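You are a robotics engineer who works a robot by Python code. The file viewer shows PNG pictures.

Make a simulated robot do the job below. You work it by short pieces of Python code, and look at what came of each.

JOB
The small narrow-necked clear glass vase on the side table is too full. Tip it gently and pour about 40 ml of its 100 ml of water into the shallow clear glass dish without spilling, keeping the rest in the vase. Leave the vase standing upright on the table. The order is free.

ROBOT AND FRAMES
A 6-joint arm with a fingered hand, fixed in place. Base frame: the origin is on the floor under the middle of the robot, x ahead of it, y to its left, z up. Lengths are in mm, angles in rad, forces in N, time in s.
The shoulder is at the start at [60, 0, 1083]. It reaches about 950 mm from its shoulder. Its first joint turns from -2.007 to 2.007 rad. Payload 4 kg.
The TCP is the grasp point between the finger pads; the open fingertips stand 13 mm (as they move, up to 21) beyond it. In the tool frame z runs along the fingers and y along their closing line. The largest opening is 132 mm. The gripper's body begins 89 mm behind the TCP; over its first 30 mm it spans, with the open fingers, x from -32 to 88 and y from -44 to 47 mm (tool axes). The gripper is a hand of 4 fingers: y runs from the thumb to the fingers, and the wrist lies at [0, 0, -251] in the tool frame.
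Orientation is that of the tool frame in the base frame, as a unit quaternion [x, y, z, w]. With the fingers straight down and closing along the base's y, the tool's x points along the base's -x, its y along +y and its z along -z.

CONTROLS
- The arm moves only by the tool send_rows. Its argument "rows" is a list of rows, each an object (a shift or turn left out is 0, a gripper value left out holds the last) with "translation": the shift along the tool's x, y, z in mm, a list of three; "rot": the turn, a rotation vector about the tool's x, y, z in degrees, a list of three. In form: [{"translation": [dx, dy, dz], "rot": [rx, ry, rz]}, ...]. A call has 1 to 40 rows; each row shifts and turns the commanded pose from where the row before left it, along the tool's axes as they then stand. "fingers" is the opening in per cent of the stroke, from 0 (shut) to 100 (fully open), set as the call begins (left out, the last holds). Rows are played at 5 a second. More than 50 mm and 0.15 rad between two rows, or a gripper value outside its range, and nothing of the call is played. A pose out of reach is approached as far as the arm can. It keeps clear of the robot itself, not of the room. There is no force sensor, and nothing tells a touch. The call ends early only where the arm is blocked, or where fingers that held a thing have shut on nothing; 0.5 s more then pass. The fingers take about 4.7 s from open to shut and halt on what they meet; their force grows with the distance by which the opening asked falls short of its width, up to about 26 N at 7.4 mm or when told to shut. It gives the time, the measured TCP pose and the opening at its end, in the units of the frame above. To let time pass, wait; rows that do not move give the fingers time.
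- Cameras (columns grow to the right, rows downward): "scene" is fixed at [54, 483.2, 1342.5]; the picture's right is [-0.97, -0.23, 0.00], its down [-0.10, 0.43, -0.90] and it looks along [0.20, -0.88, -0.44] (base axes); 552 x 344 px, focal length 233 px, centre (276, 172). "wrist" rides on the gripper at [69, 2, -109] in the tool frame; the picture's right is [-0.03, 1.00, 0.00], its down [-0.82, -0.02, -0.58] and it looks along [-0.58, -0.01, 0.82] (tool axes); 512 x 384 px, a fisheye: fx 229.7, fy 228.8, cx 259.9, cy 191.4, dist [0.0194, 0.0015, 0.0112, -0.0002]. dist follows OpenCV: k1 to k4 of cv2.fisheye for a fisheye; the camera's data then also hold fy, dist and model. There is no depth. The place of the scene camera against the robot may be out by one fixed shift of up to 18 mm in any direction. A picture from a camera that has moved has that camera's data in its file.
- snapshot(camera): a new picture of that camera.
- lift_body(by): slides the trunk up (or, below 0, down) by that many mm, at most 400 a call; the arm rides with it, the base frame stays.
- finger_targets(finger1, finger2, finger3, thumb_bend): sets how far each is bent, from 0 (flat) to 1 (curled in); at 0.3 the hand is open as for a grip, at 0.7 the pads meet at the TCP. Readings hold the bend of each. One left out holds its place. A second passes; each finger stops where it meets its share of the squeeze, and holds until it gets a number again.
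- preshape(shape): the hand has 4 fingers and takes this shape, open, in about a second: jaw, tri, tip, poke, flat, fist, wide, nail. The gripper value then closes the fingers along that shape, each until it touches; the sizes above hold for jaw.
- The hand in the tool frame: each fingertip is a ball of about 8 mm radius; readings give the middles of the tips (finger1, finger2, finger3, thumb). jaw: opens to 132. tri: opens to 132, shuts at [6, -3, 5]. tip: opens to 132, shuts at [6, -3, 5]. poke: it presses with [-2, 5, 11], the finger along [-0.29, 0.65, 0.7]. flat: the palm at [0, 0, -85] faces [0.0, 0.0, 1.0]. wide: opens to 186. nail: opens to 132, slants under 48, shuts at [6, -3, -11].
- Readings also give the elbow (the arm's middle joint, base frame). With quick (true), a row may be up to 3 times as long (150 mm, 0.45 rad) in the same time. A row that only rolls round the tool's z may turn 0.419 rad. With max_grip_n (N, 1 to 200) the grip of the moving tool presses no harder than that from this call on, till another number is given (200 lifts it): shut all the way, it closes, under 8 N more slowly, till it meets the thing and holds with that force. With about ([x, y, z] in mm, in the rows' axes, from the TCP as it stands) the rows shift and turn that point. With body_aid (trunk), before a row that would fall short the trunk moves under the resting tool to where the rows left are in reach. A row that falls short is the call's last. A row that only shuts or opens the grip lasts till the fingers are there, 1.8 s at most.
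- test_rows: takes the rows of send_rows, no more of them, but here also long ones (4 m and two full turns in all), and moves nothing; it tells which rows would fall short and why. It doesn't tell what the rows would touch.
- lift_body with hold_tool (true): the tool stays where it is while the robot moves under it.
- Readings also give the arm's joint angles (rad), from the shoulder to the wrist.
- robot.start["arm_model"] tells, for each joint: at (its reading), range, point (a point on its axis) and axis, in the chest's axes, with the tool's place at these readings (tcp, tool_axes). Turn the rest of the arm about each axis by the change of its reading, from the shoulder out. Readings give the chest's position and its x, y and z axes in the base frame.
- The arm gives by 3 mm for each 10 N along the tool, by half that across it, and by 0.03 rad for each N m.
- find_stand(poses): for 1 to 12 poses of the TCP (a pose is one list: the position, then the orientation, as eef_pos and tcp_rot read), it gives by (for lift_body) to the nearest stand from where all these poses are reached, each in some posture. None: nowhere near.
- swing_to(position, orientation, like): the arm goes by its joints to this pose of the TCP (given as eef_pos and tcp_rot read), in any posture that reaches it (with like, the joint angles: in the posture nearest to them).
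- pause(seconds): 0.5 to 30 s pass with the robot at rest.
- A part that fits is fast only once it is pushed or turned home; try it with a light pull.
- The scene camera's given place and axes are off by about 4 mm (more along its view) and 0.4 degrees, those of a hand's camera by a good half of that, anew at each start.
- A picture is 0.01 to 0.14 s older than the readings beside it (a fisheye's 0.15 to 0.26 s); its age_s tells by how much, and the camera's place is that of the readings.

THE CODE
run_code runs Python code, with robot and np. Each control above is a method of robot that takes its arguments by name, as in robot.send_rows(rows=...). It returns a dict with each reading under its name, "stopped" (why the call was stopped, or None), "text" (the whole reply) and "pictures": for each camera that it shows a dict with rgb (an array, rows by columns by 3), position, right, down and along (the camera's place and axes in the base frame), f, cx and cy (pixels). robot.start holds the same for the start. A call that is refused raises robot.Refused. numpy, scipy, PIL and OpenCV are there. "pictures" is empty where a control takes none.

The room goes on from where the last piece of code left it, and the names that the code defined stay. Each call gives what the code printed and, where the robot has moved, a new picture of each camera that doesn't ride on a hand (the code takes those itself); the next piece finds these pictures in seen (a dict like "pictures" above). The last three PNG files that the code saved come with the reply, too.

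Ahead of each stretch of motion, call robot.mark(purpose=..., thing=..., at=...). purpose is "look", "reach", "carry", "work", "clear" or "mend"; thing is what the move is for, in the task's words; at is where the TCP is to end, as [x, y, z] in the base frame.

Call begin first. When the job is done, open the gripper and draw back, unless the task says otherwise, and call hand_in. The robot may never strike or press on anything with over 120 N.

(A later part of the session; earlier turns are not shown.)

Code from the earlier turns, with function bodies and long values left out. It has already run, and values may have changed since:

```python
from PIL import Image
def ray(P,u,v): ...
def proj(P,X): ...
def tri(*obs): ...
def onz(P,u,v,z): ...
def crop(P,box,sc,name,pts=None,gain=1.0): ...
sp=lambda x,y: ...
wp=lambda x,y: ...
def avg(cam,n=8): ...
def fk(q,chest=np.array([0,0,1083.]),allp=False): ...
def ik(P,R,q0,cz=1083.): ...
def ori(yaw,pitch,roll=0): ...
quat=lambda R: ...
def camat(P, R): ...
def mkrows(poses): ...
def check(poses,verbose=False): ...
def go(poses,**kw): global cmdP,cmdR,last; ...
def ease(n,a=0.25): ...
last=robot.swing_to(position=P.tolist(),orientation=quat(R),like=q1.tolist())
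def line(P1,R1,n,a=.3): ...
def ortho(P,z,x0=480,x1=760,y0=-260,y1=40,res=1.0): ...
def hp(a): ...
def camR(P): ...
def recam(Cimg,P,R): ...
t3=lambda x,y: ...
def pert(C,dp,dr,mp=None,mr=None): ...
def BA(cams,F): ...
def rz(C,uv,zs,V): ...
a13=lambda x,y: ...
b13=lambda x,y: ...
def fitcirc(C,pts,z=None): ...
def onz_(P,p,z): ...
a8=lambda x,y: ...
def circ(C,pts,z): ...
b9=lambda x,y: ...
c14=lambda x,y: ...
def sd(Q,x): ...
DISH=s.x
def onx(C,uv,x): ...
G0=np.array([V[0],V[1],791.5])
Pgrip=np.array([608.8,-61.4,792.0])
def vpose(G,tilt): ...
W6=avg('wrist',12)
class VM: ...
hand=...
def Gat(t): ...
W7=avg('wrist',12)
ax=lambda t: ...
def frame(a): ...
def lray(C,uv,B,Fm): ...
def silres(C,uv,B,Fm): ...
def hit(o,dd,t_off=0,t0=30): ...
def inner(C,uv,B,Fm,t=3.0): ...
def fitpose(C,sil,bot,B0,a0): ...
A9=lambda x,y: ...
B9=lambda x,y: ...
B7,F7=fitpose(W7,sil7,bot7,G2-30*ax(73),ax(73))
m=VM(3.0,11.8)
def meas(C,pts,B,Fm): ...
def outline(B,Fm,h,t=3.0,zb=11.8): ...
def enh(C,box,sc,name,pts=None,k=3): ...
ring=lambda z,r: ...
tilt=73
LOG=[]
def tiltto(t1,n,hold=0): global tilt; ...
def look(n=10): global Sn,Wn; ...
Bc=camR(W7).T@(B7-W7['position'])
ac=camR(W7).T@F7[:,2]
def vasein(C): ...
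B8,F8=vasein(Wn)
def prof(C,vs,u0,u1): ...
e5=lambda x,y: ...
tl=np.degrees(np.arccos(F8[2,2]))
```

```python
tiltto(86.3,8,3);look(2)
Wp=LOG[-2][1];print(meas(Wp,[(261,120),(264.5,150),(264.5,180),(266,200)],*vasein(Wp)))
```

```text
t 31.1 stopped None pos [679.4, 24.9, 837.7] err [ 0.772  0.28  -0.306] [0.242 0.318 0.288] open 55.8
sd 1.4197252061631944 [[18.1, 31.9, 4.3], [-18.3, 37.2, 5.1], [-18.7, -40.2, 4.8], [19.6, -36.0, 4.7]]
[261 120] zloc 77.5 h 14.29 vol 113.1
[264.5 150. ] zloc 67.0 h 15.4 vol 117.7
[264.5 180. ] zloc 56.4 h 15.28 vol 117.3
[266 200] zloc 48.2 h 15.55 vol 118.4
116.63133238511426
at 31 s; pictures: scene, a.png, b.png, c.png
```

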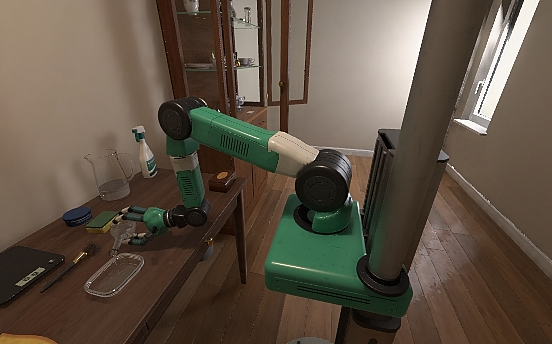

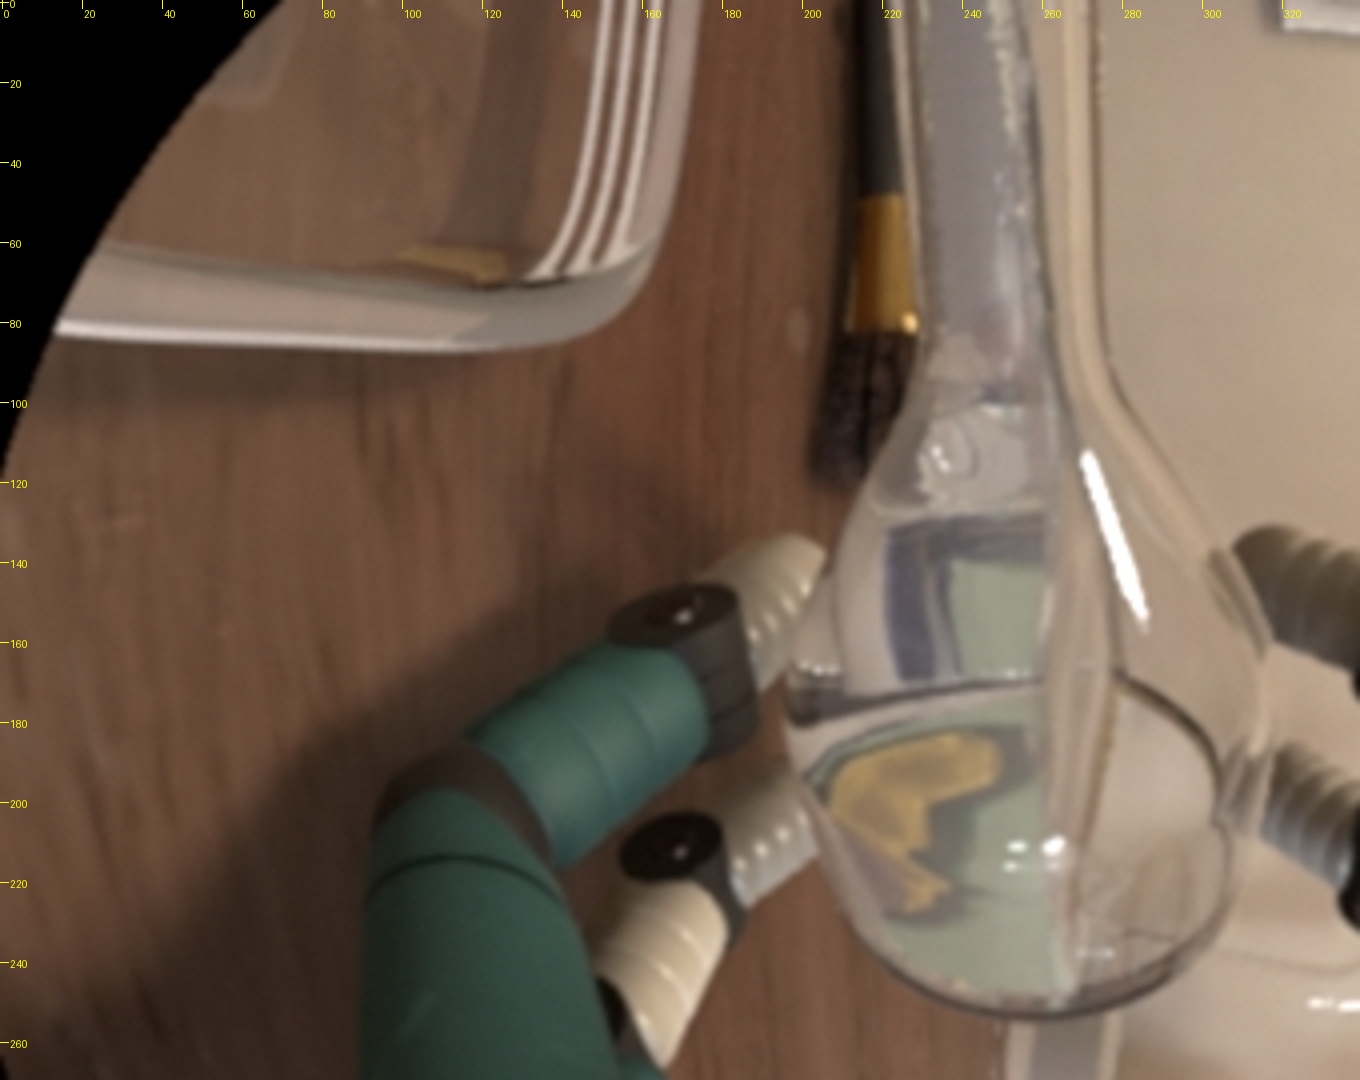

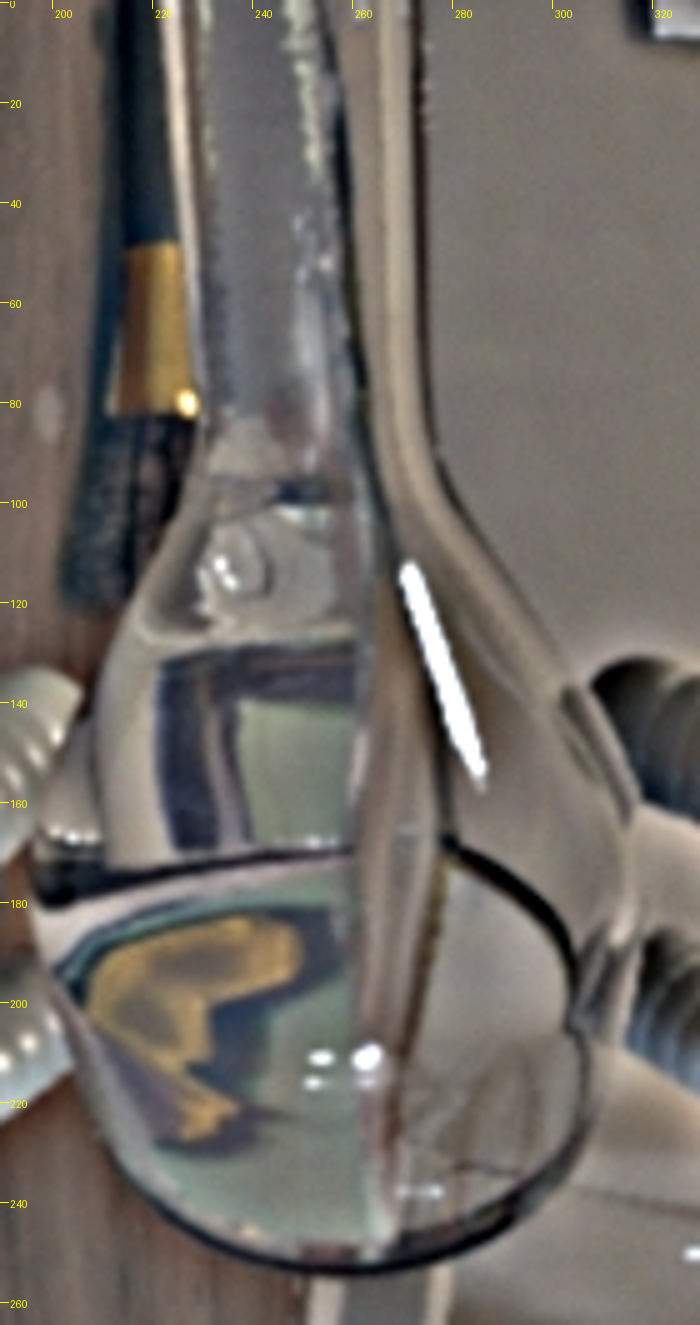

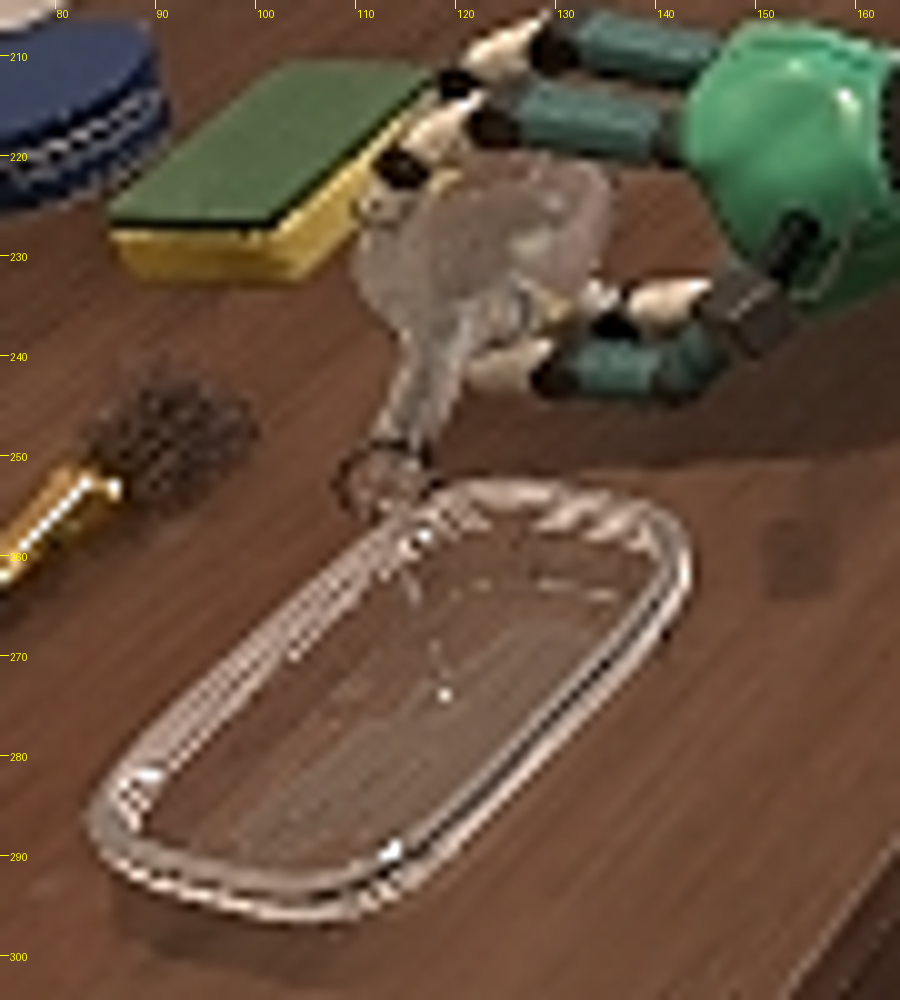

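```python
tiltto(88,5,0);look(2)
def table(C,us,vs=(150,180,200)):
    B,Fm=vasein(C);tl=np.degrees(np.arccos(Fm[2,2]));print('tilt',tl)
    for u_ in us: print(u_,[round(m.vol(tl,inner(C,(u_,v),B,Fm)[2]-B[2]),1) for v in vs])
table(Wn,range(228,264,4))
```

```text
t 36.4 stopped None pos [677.7, 24.9, 837.0] err [-0.912  0.255 -0.993] [-0.243 -0.006  0.166] open 55.8
sd 1.9824481540256076 [[18.1, 31.9, 4.3], [-18.3, 37.2, 5.1], [-18.7, -40.2, 4.8], [19.6, -36.0, 4.7]]
tilt 88.4092273152882
228 [np.float64(52.8), np.float64(54.1), np.float64(53.7)]
232 [np.float64(59.2), np.float64(60.7), np.float64(60.5)]
236 [np.float64(66.1), np.float64(67.9), np.float64(68.0)]
240 [np.float64(73.3), np.float64(75.3), np.float64(75.7)]
244 [np.float64(80.5), np.float64(82.8), np.float64(83.3)]
248 [np.float64(87.5), np.float64(90.0), np.float64(90.9)]
252 [np.float64(94.3), np.float64(97.1), np.float64(98.2)]
256 [np.float64(100.9), np.float64(103.9), np.float64(105.2)]
260 [np.float64(107.2), np.float64(110.3), np.float64(111.7)]
at 37 s; pictures: scene, a.png, b.png, c.png
```

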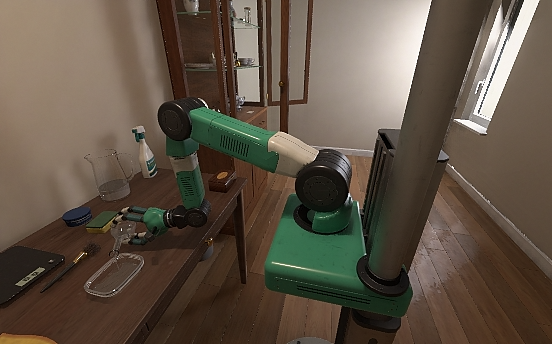

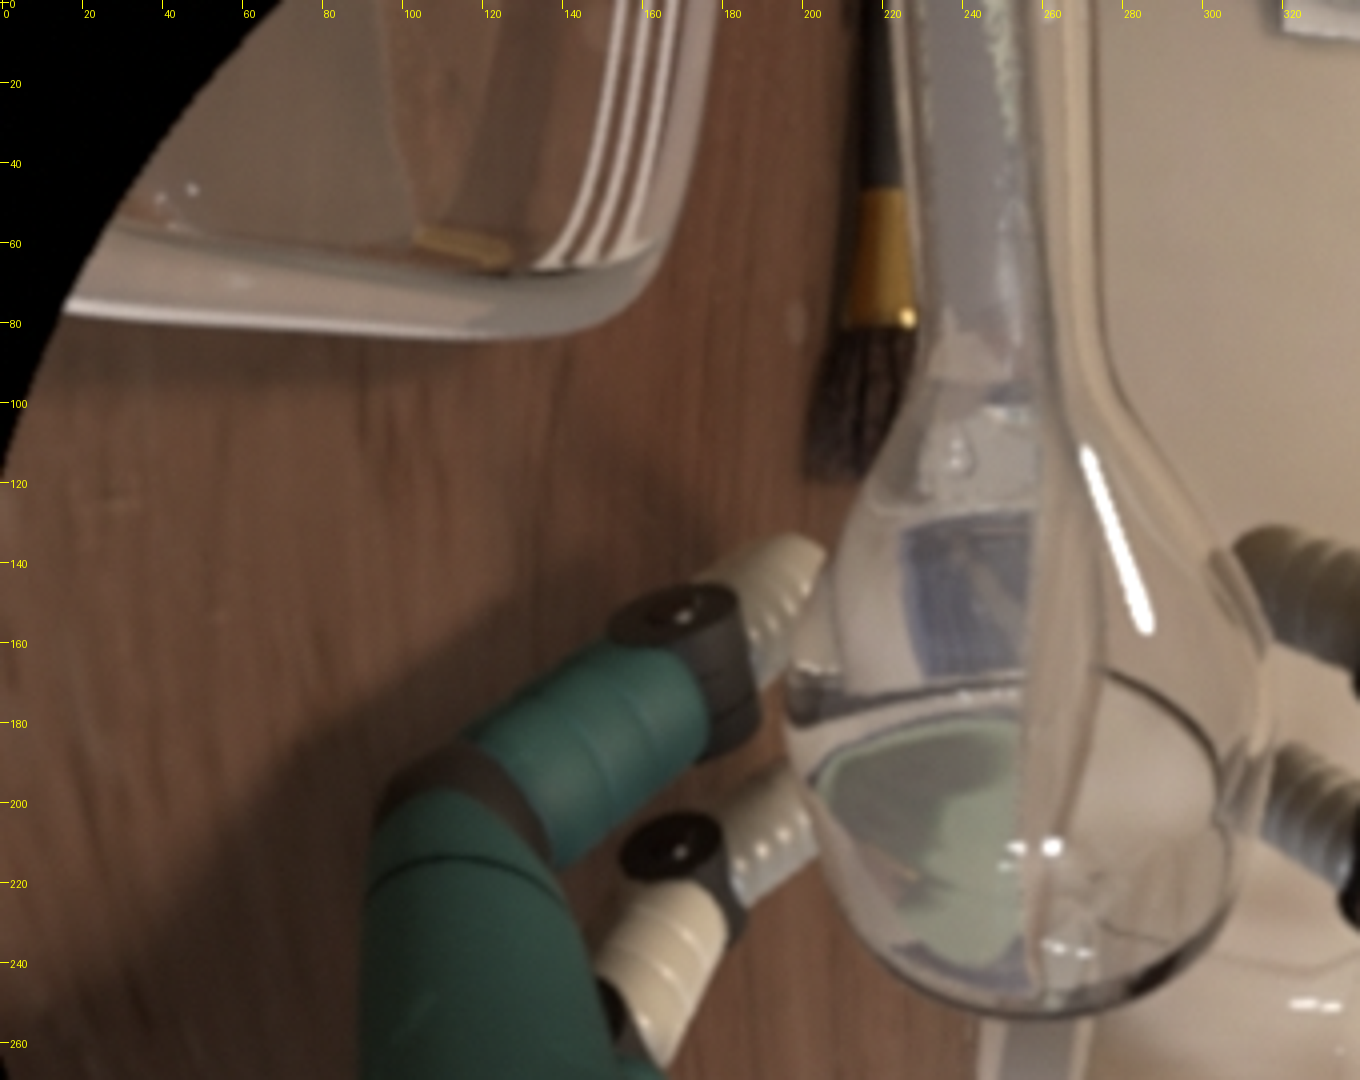

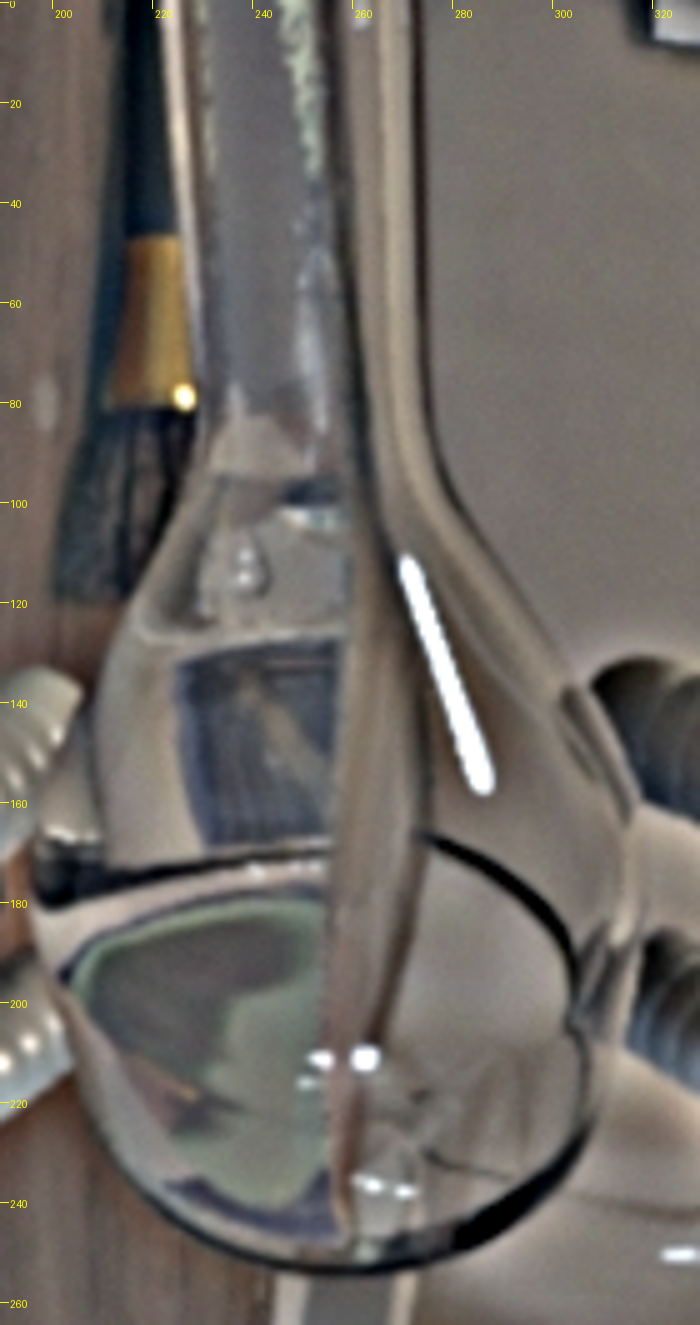

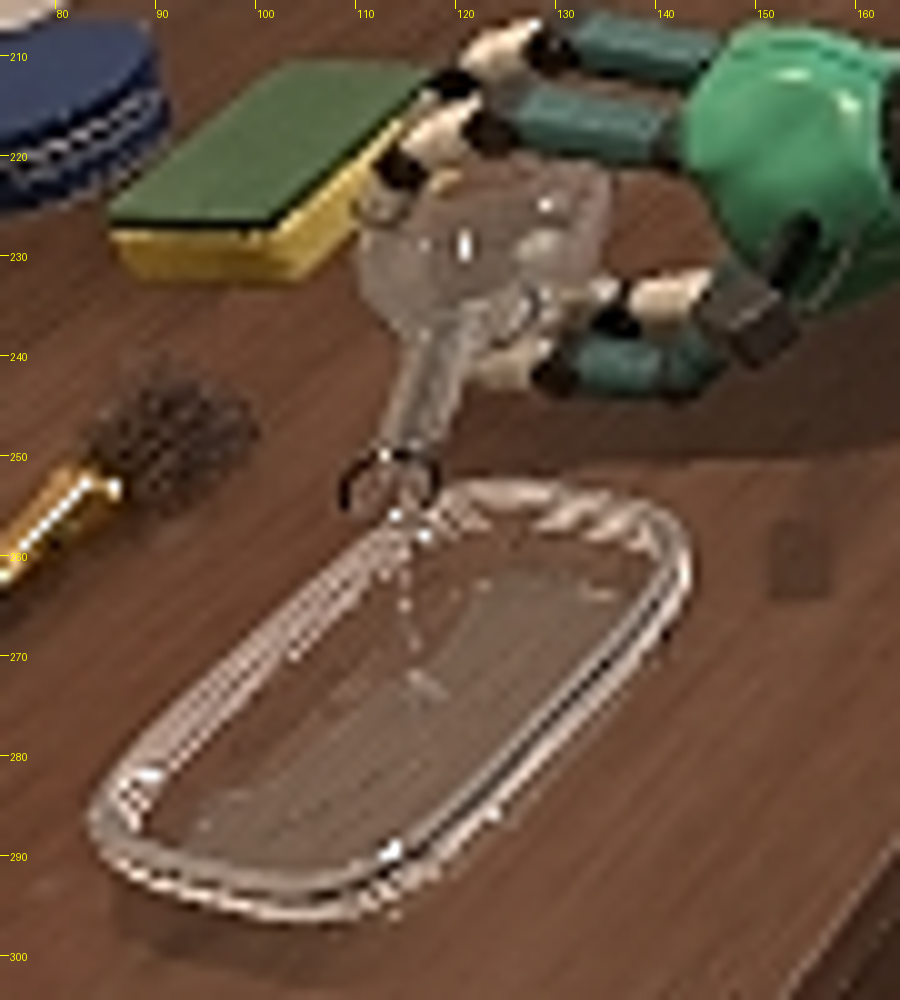

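```python
Wa=robot.snapshot(camera='wrist')['pictures']['wrist']
tiltto(90.3,6,2);look(1)
table(Wn,range(232,256,4))
def pair(Cs,name,box=(215,100,285,250),sc=7):
    ims=[]
    for C in Cs: enh(C,box,sc,'/tmp/t.png',k=2.5);ims.append(np.array(Image.open('/tmp/t.png')))
    Image.fromarray(np.hstack(ims)).save(name)
pair([Wa,Wn],'b.png')
```

```text
t 42.0 stopped None pos [677.7, 24.6, 837.1] err [-0.891 -0.078 -0.874] [0.082 0.102 0.305] open 55.8
sd 0.0 [[18.1, 31.9, 4.3], [-18.3, 37.2, 5.1], [-18.7, -40.2, 4.8], [19.6, -36.0, 4.7]]
tilt 90.74365893889427
232 [np.float64(56.6), np.float64(60.0), np.float64(61.1)]
236 [np.float64(63.9), np.float64(67.6), np.float64(69.1)]
240 [np.float64(71.2), np.float64(75.2), np.float64(76.9)]
244 [np.float64(78.4), np.float64(82.6), np.float64(84.6)]
248 [np.float64(85.5), np.float64(89.8), np.float64(92.0)]
252 [np.float64(92.2), np.float64(96.7), np.float64(99.0)]
at 42 s; pictures: scene, c.png, t.png, b.png
```

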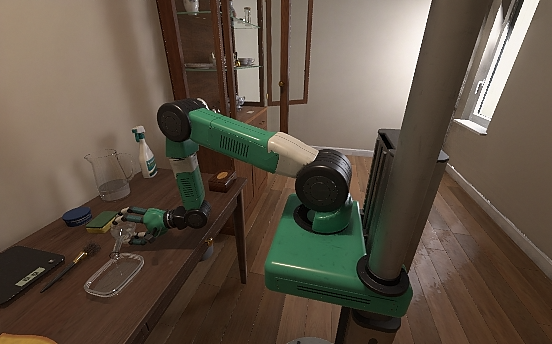

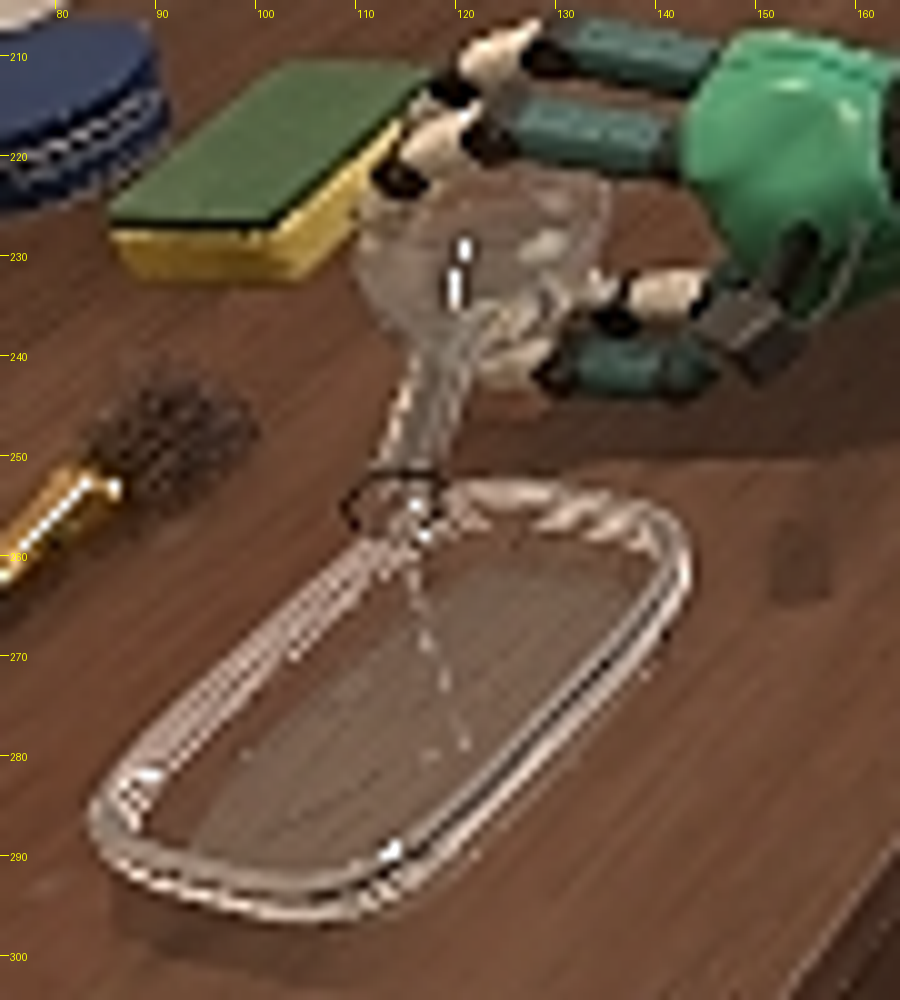

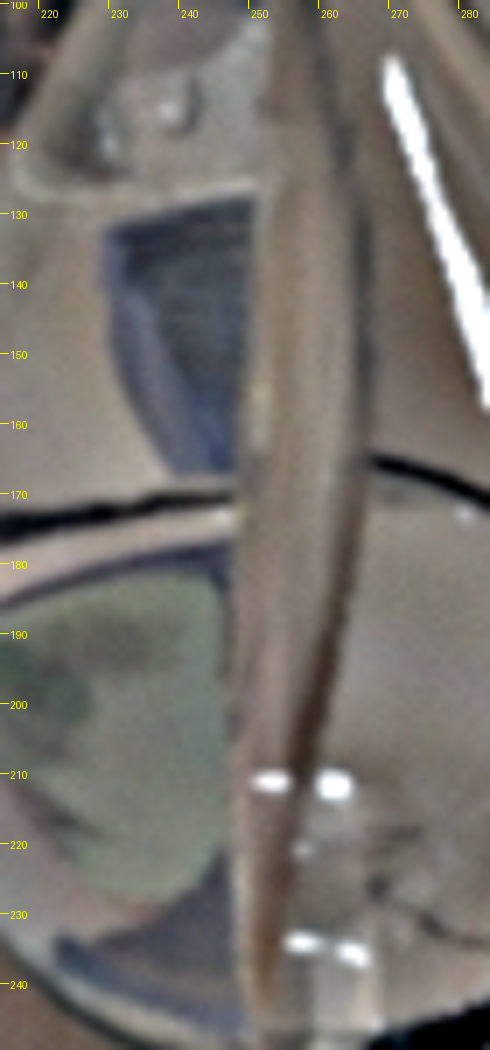

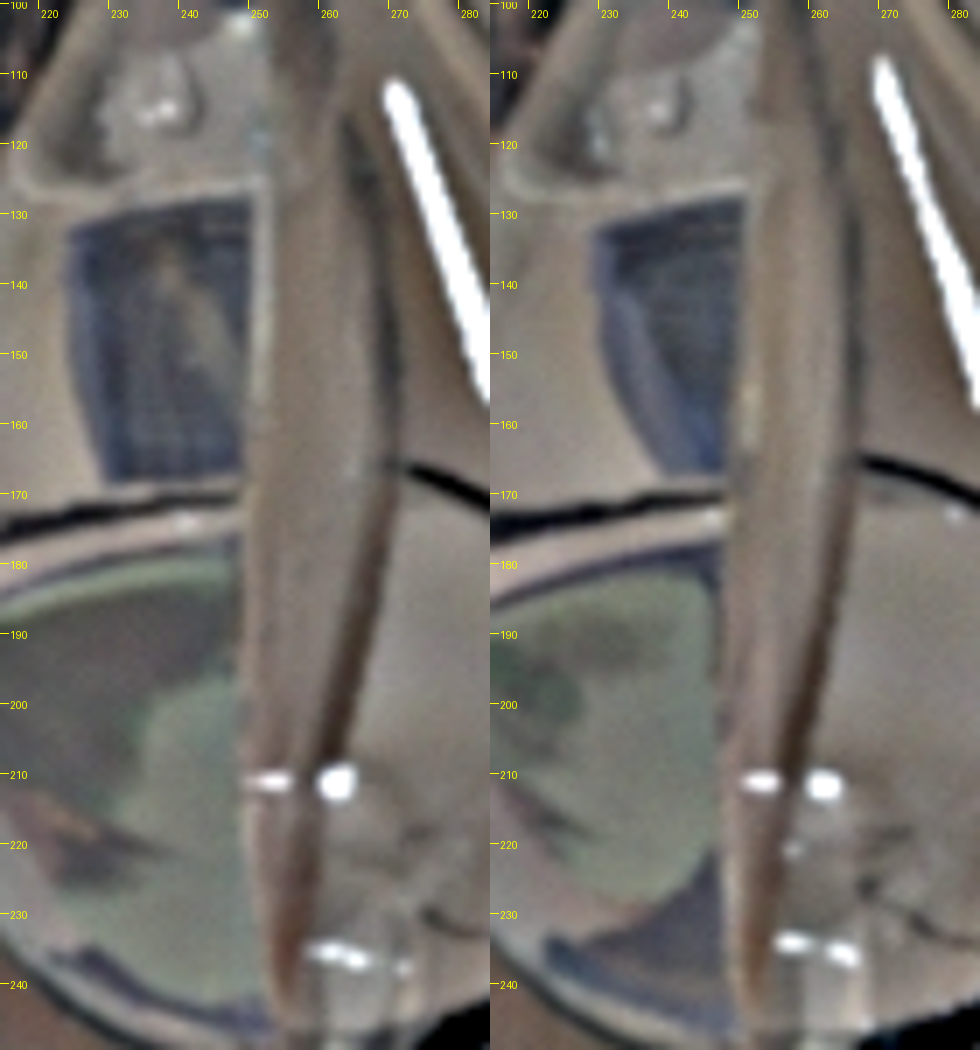

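```python
Wa=Wn;look(2)
pair([Wa,Wn],'b.png');crop(Wn,(0,0,340,270),4,'a.png',gain=1.4);crop(Sn,(75,205,165,305),10,'c.png',gain=1.5)
```

```text
sd 0.46664683024088544 [[18.1, 31.9, 4.3], [-18.3, 37.2, 5.1], [-18.7, -40.2, 4.8], [19.6, -36.0, 4.7]]
at 46 s; pictures: b.png, a.png, c.png
```

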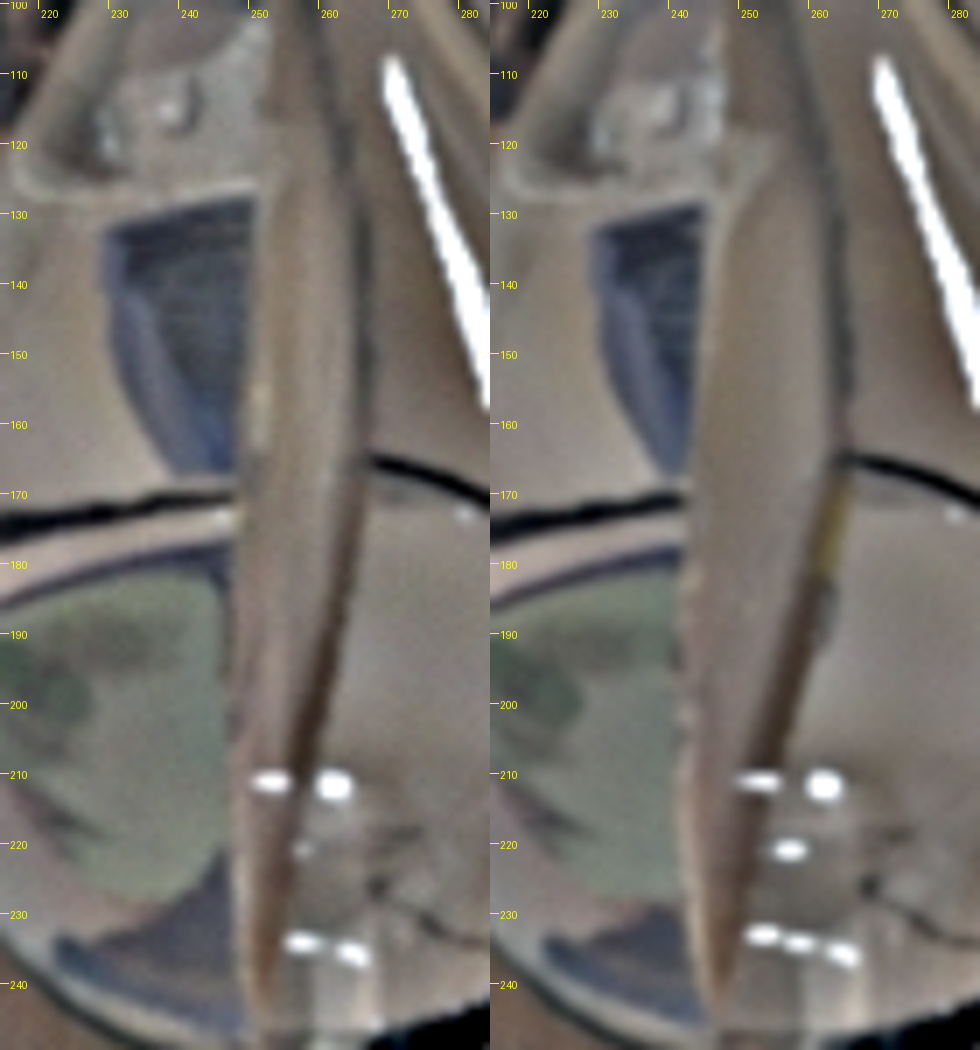

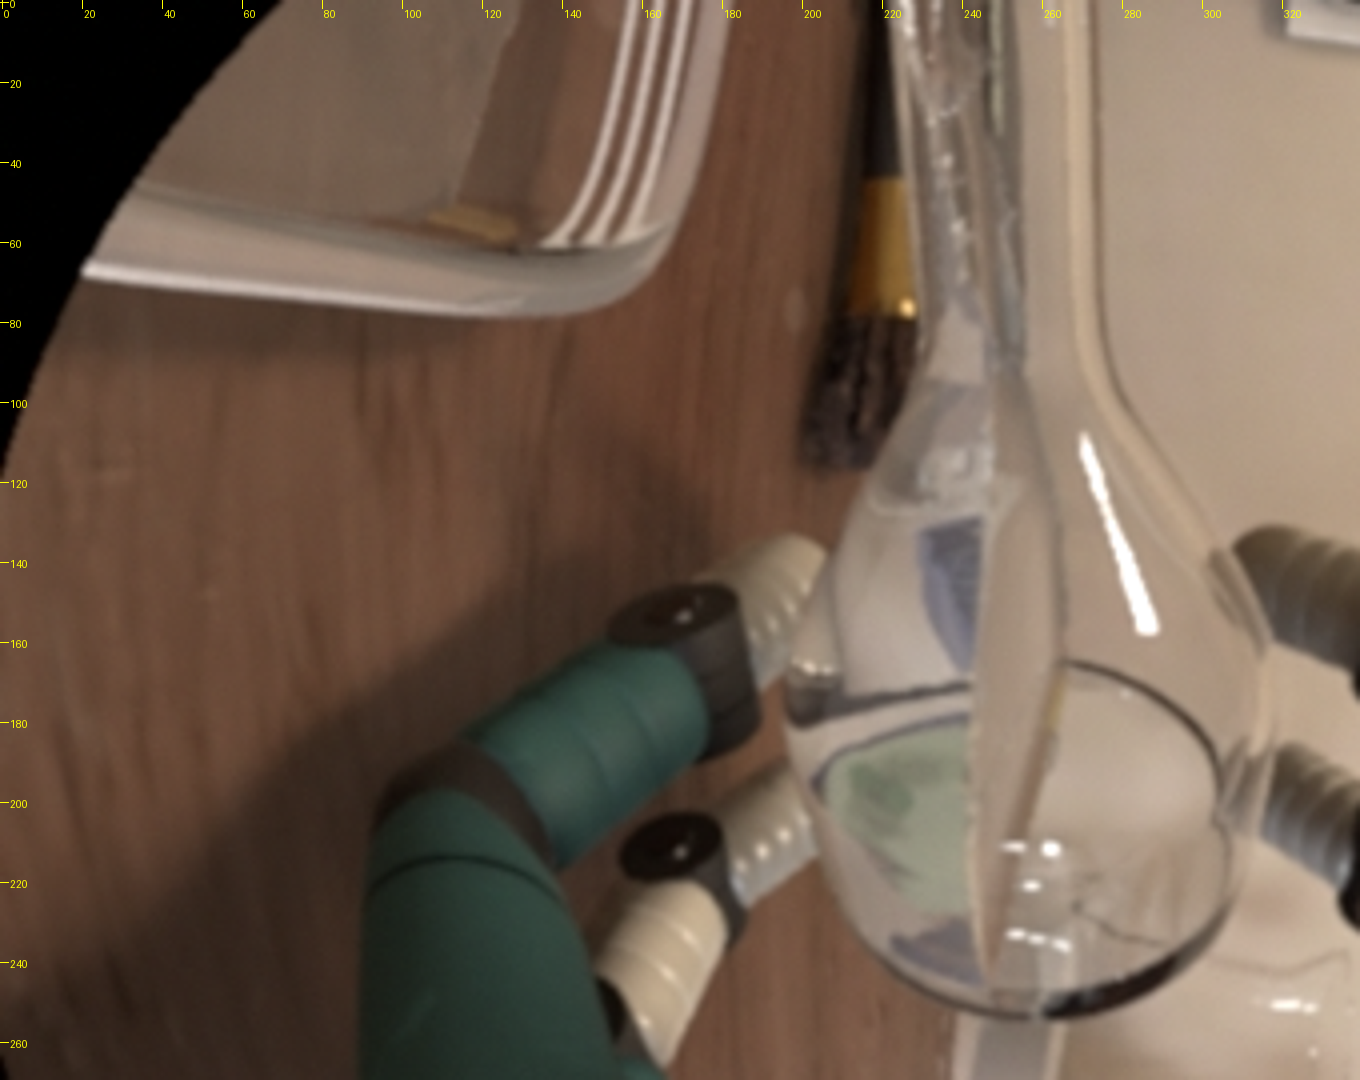

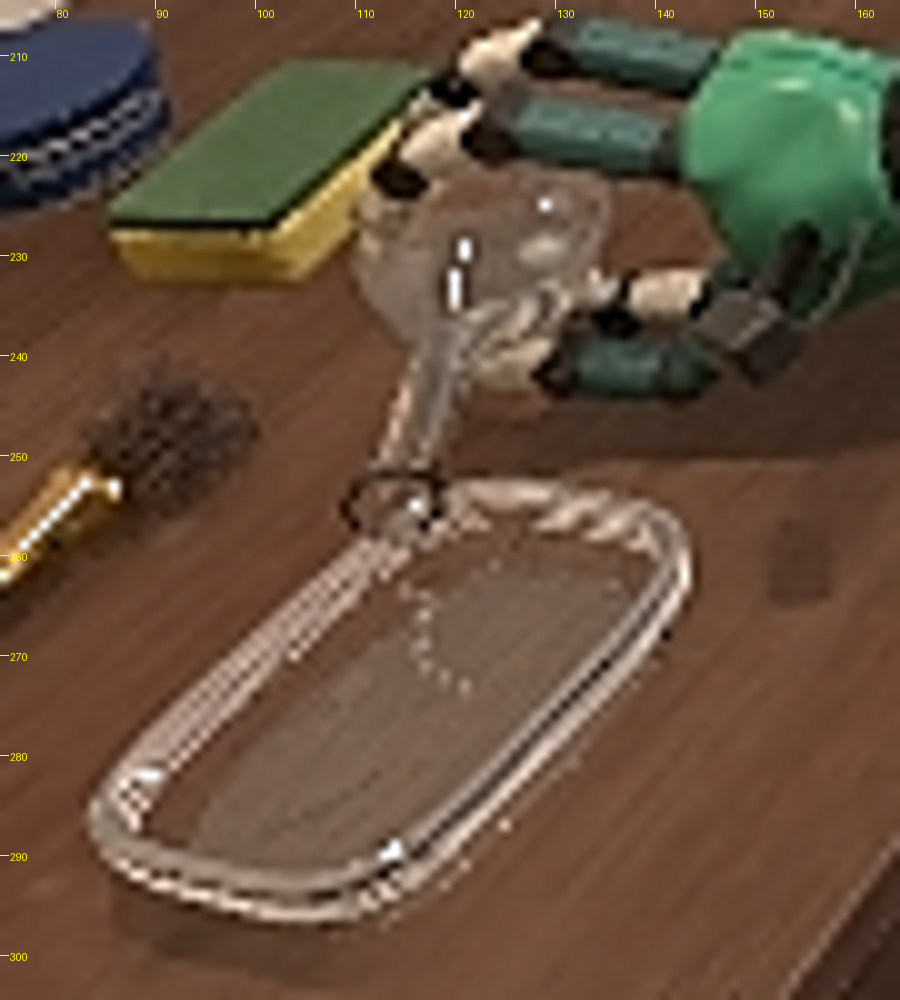

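```python
def auto():
    C=robot.snapshot(camera='wrist')['pictures']['wrist'];g=C['rgb'][...,0].astype(float)[143:158].mean(0)
    gr=g[2:]-g[:-2];i=235+np.argmax(gr[235:249]);a,b,c=gr[i-1:i+2];ue=i+1+.5*(a-c)/(a-2*b+c)
    B,Fm=vasein(C);tl=np.degrees(np.arccos(Fm[2,2]));v=m.vol(tl,inner(C,(ue,150),B,Fm)[2]-B[2]);print('edge',round(ue,1),'tilt',round(tl,1),'units',round(v,1));return v,C
v,Wa=auto()
if 75.2<v<82:
    tiltto(91.0,4,2);v,Wa=auto()
    for k in range(3):
        if v<=74.2:break
        last=robot.pause(seconds=0.7);v,Wa=auto()
tiltto(70,11,0);look(3)
pair([Wa],'b.png');crop(Wn,(0,0,340,270),4,'a.png',gain=1.4);crop(Sn,(75,205,165,305),10,'c.png',gain=1.5)
```

```text
edge 242.8 tilt 90.7 units 76.2
t 50.8 stopped None pos [677.2, 24.4, 836.9] err [-1.385 -0.288 -1.067] [0.128 0.278 0.363] open 55.8
edge 242.0 tilt 91.2 units 74.6
edge 241.8 tilt 91.2 units 74.4
edge 236.7 tilt 91.2 units 65.0
t 55.3 stopped None pos [679.4, 23.2, 845.7] err [ 0.613 -1.165 -0.388] [-0.162 -0.153  0.211] open 55.8
sd 0.6735676623345168 [[18.1, 31.9, 4.3], [-18.3, 37.2, 5.1], [-18.7, -40.2, 4.8], [19.6, -36.0, 4.7]]
at 55 s; pictures: scene, b.png, a.png, c.png
```

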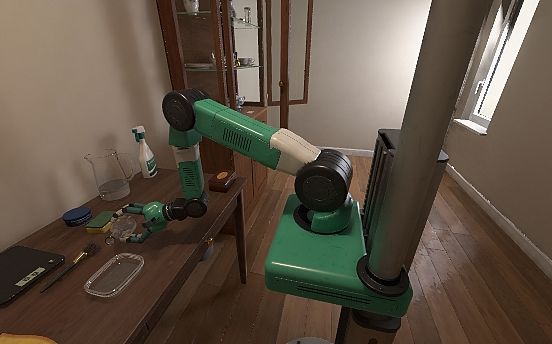

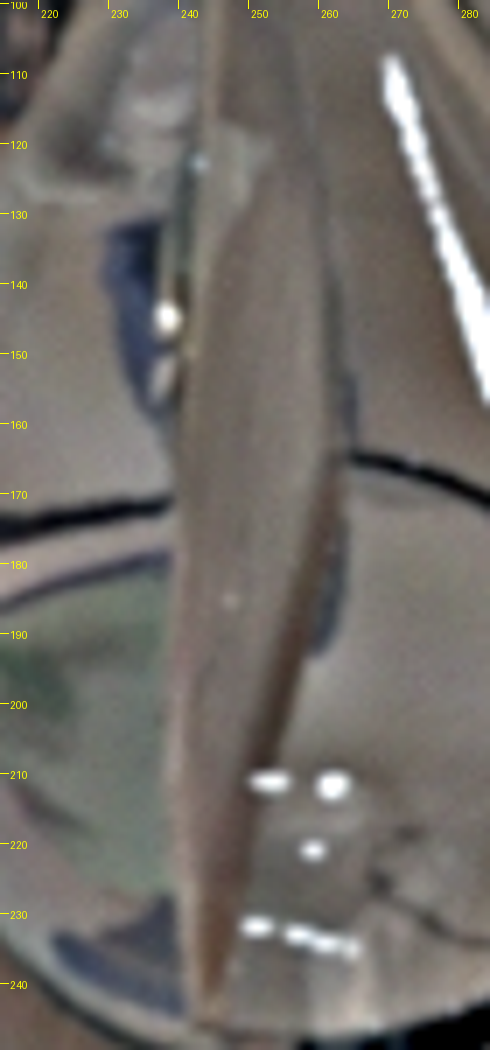

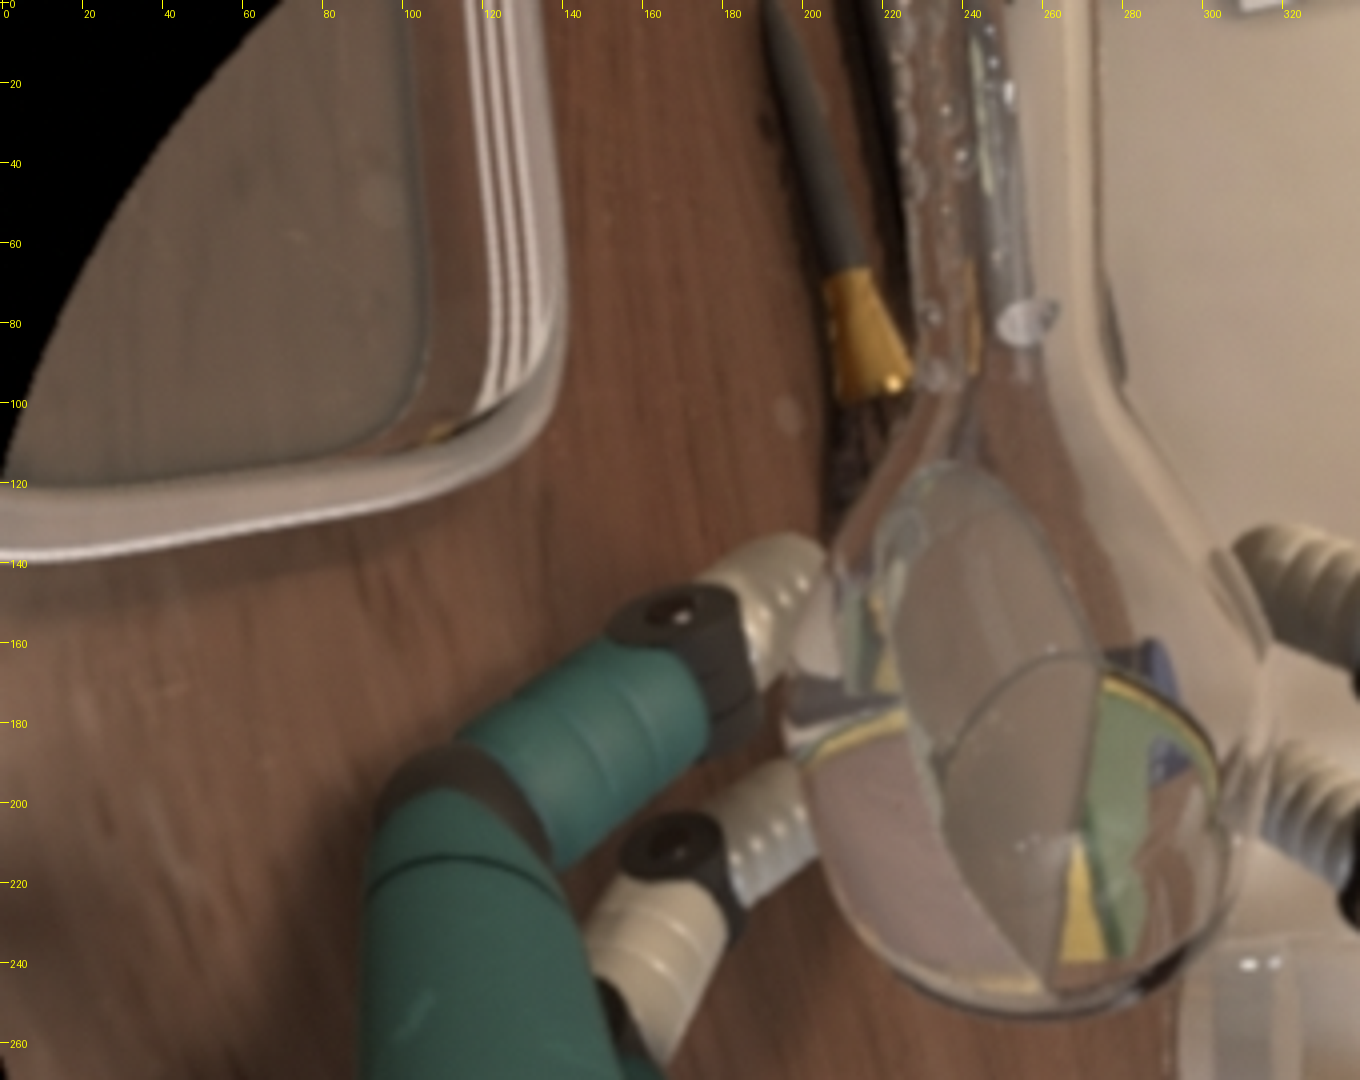

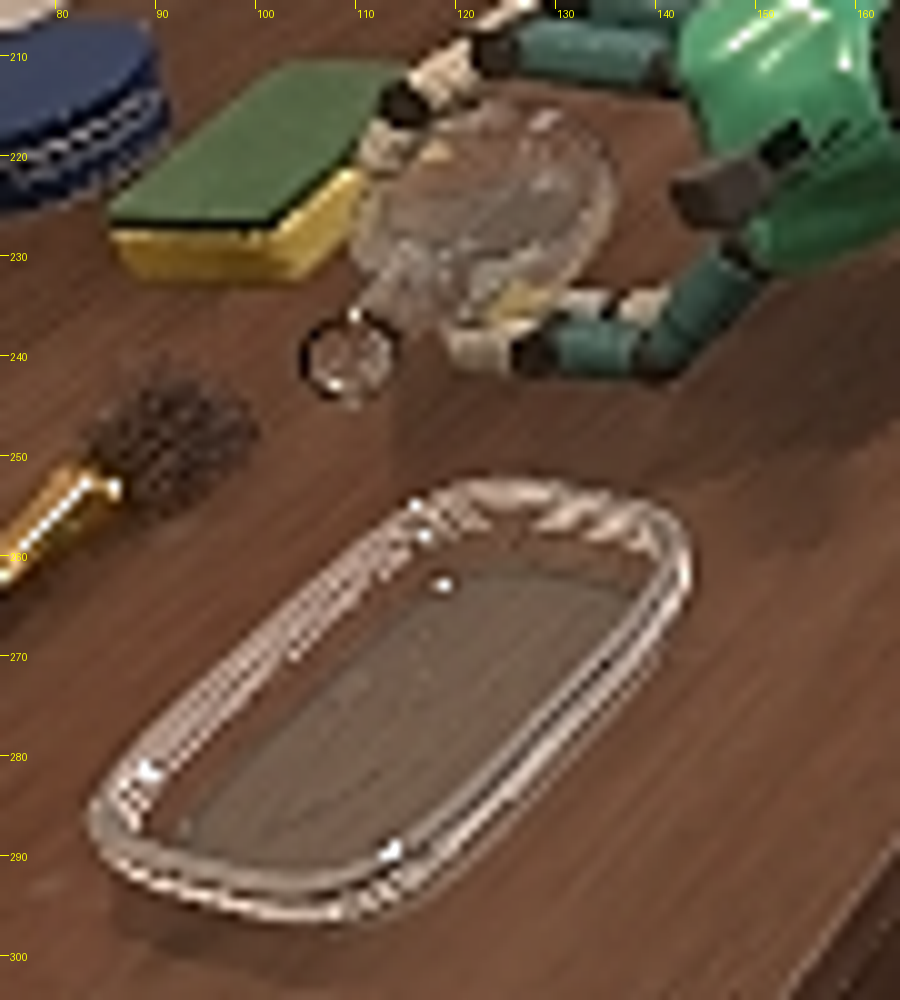

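```python
print(meas(Wn,[(222,160),(225.5,179),(235,208),(245,226)],*vasein(Wn)))
robot.mark(purpose='carry',thing='small glass vase',at=Pgrip.round().tolist())
Ga=Gat(70);Gb=G0+[0,0,12]
poses=[]
for s_ in ease(24,.3):
    G=Ga+(Gb-Ga)*min(1,s_/.92);G[2]=Ga[2]+(Gb[2]-Ga[2])*s_**3
    poses.append(vpose(G,70*(1-s_)**1.25))
cl=[]
for P,R in poses:
    c=P+hand@R.T;cl.append((c[:,2].min(),np.hypot(np.maximum(sd(c[:,:2],DISH),0),np.maximum(c[:,2]-795,0)).min()))
print(np.min(cl,0));assert np.min(cl,0)[1]>10 and np.min(cl,0)[0]>768
go(poses)
W9=avg('wrist',8)
crop(W9,(0,0,512,384),3,'a.png',gain=1.3)
pair([W6,W9],'b.png',box=(190,110,330,265),sc=6)
```

```text
[222 160] zloc 61.5 h 11.15 vol 67.2
[225.5 179. ] zloc 55.2 h 11.08 vol 66.9
[235 208] zloc 43.7 h 11.5 vol 68.4
[245 226] zloc 32.9 h 11.72 vol 69.1
67.89951283192357
[777.023  15.757]
t 60.4 stopped None pos [609.1, -62.7, 804.3] err [ 0.3 -1.3  0.3] [-0.195  0.083  0.075] open 55.7
at 60 s; pictures: scene, a.png, t.png, b.png
```

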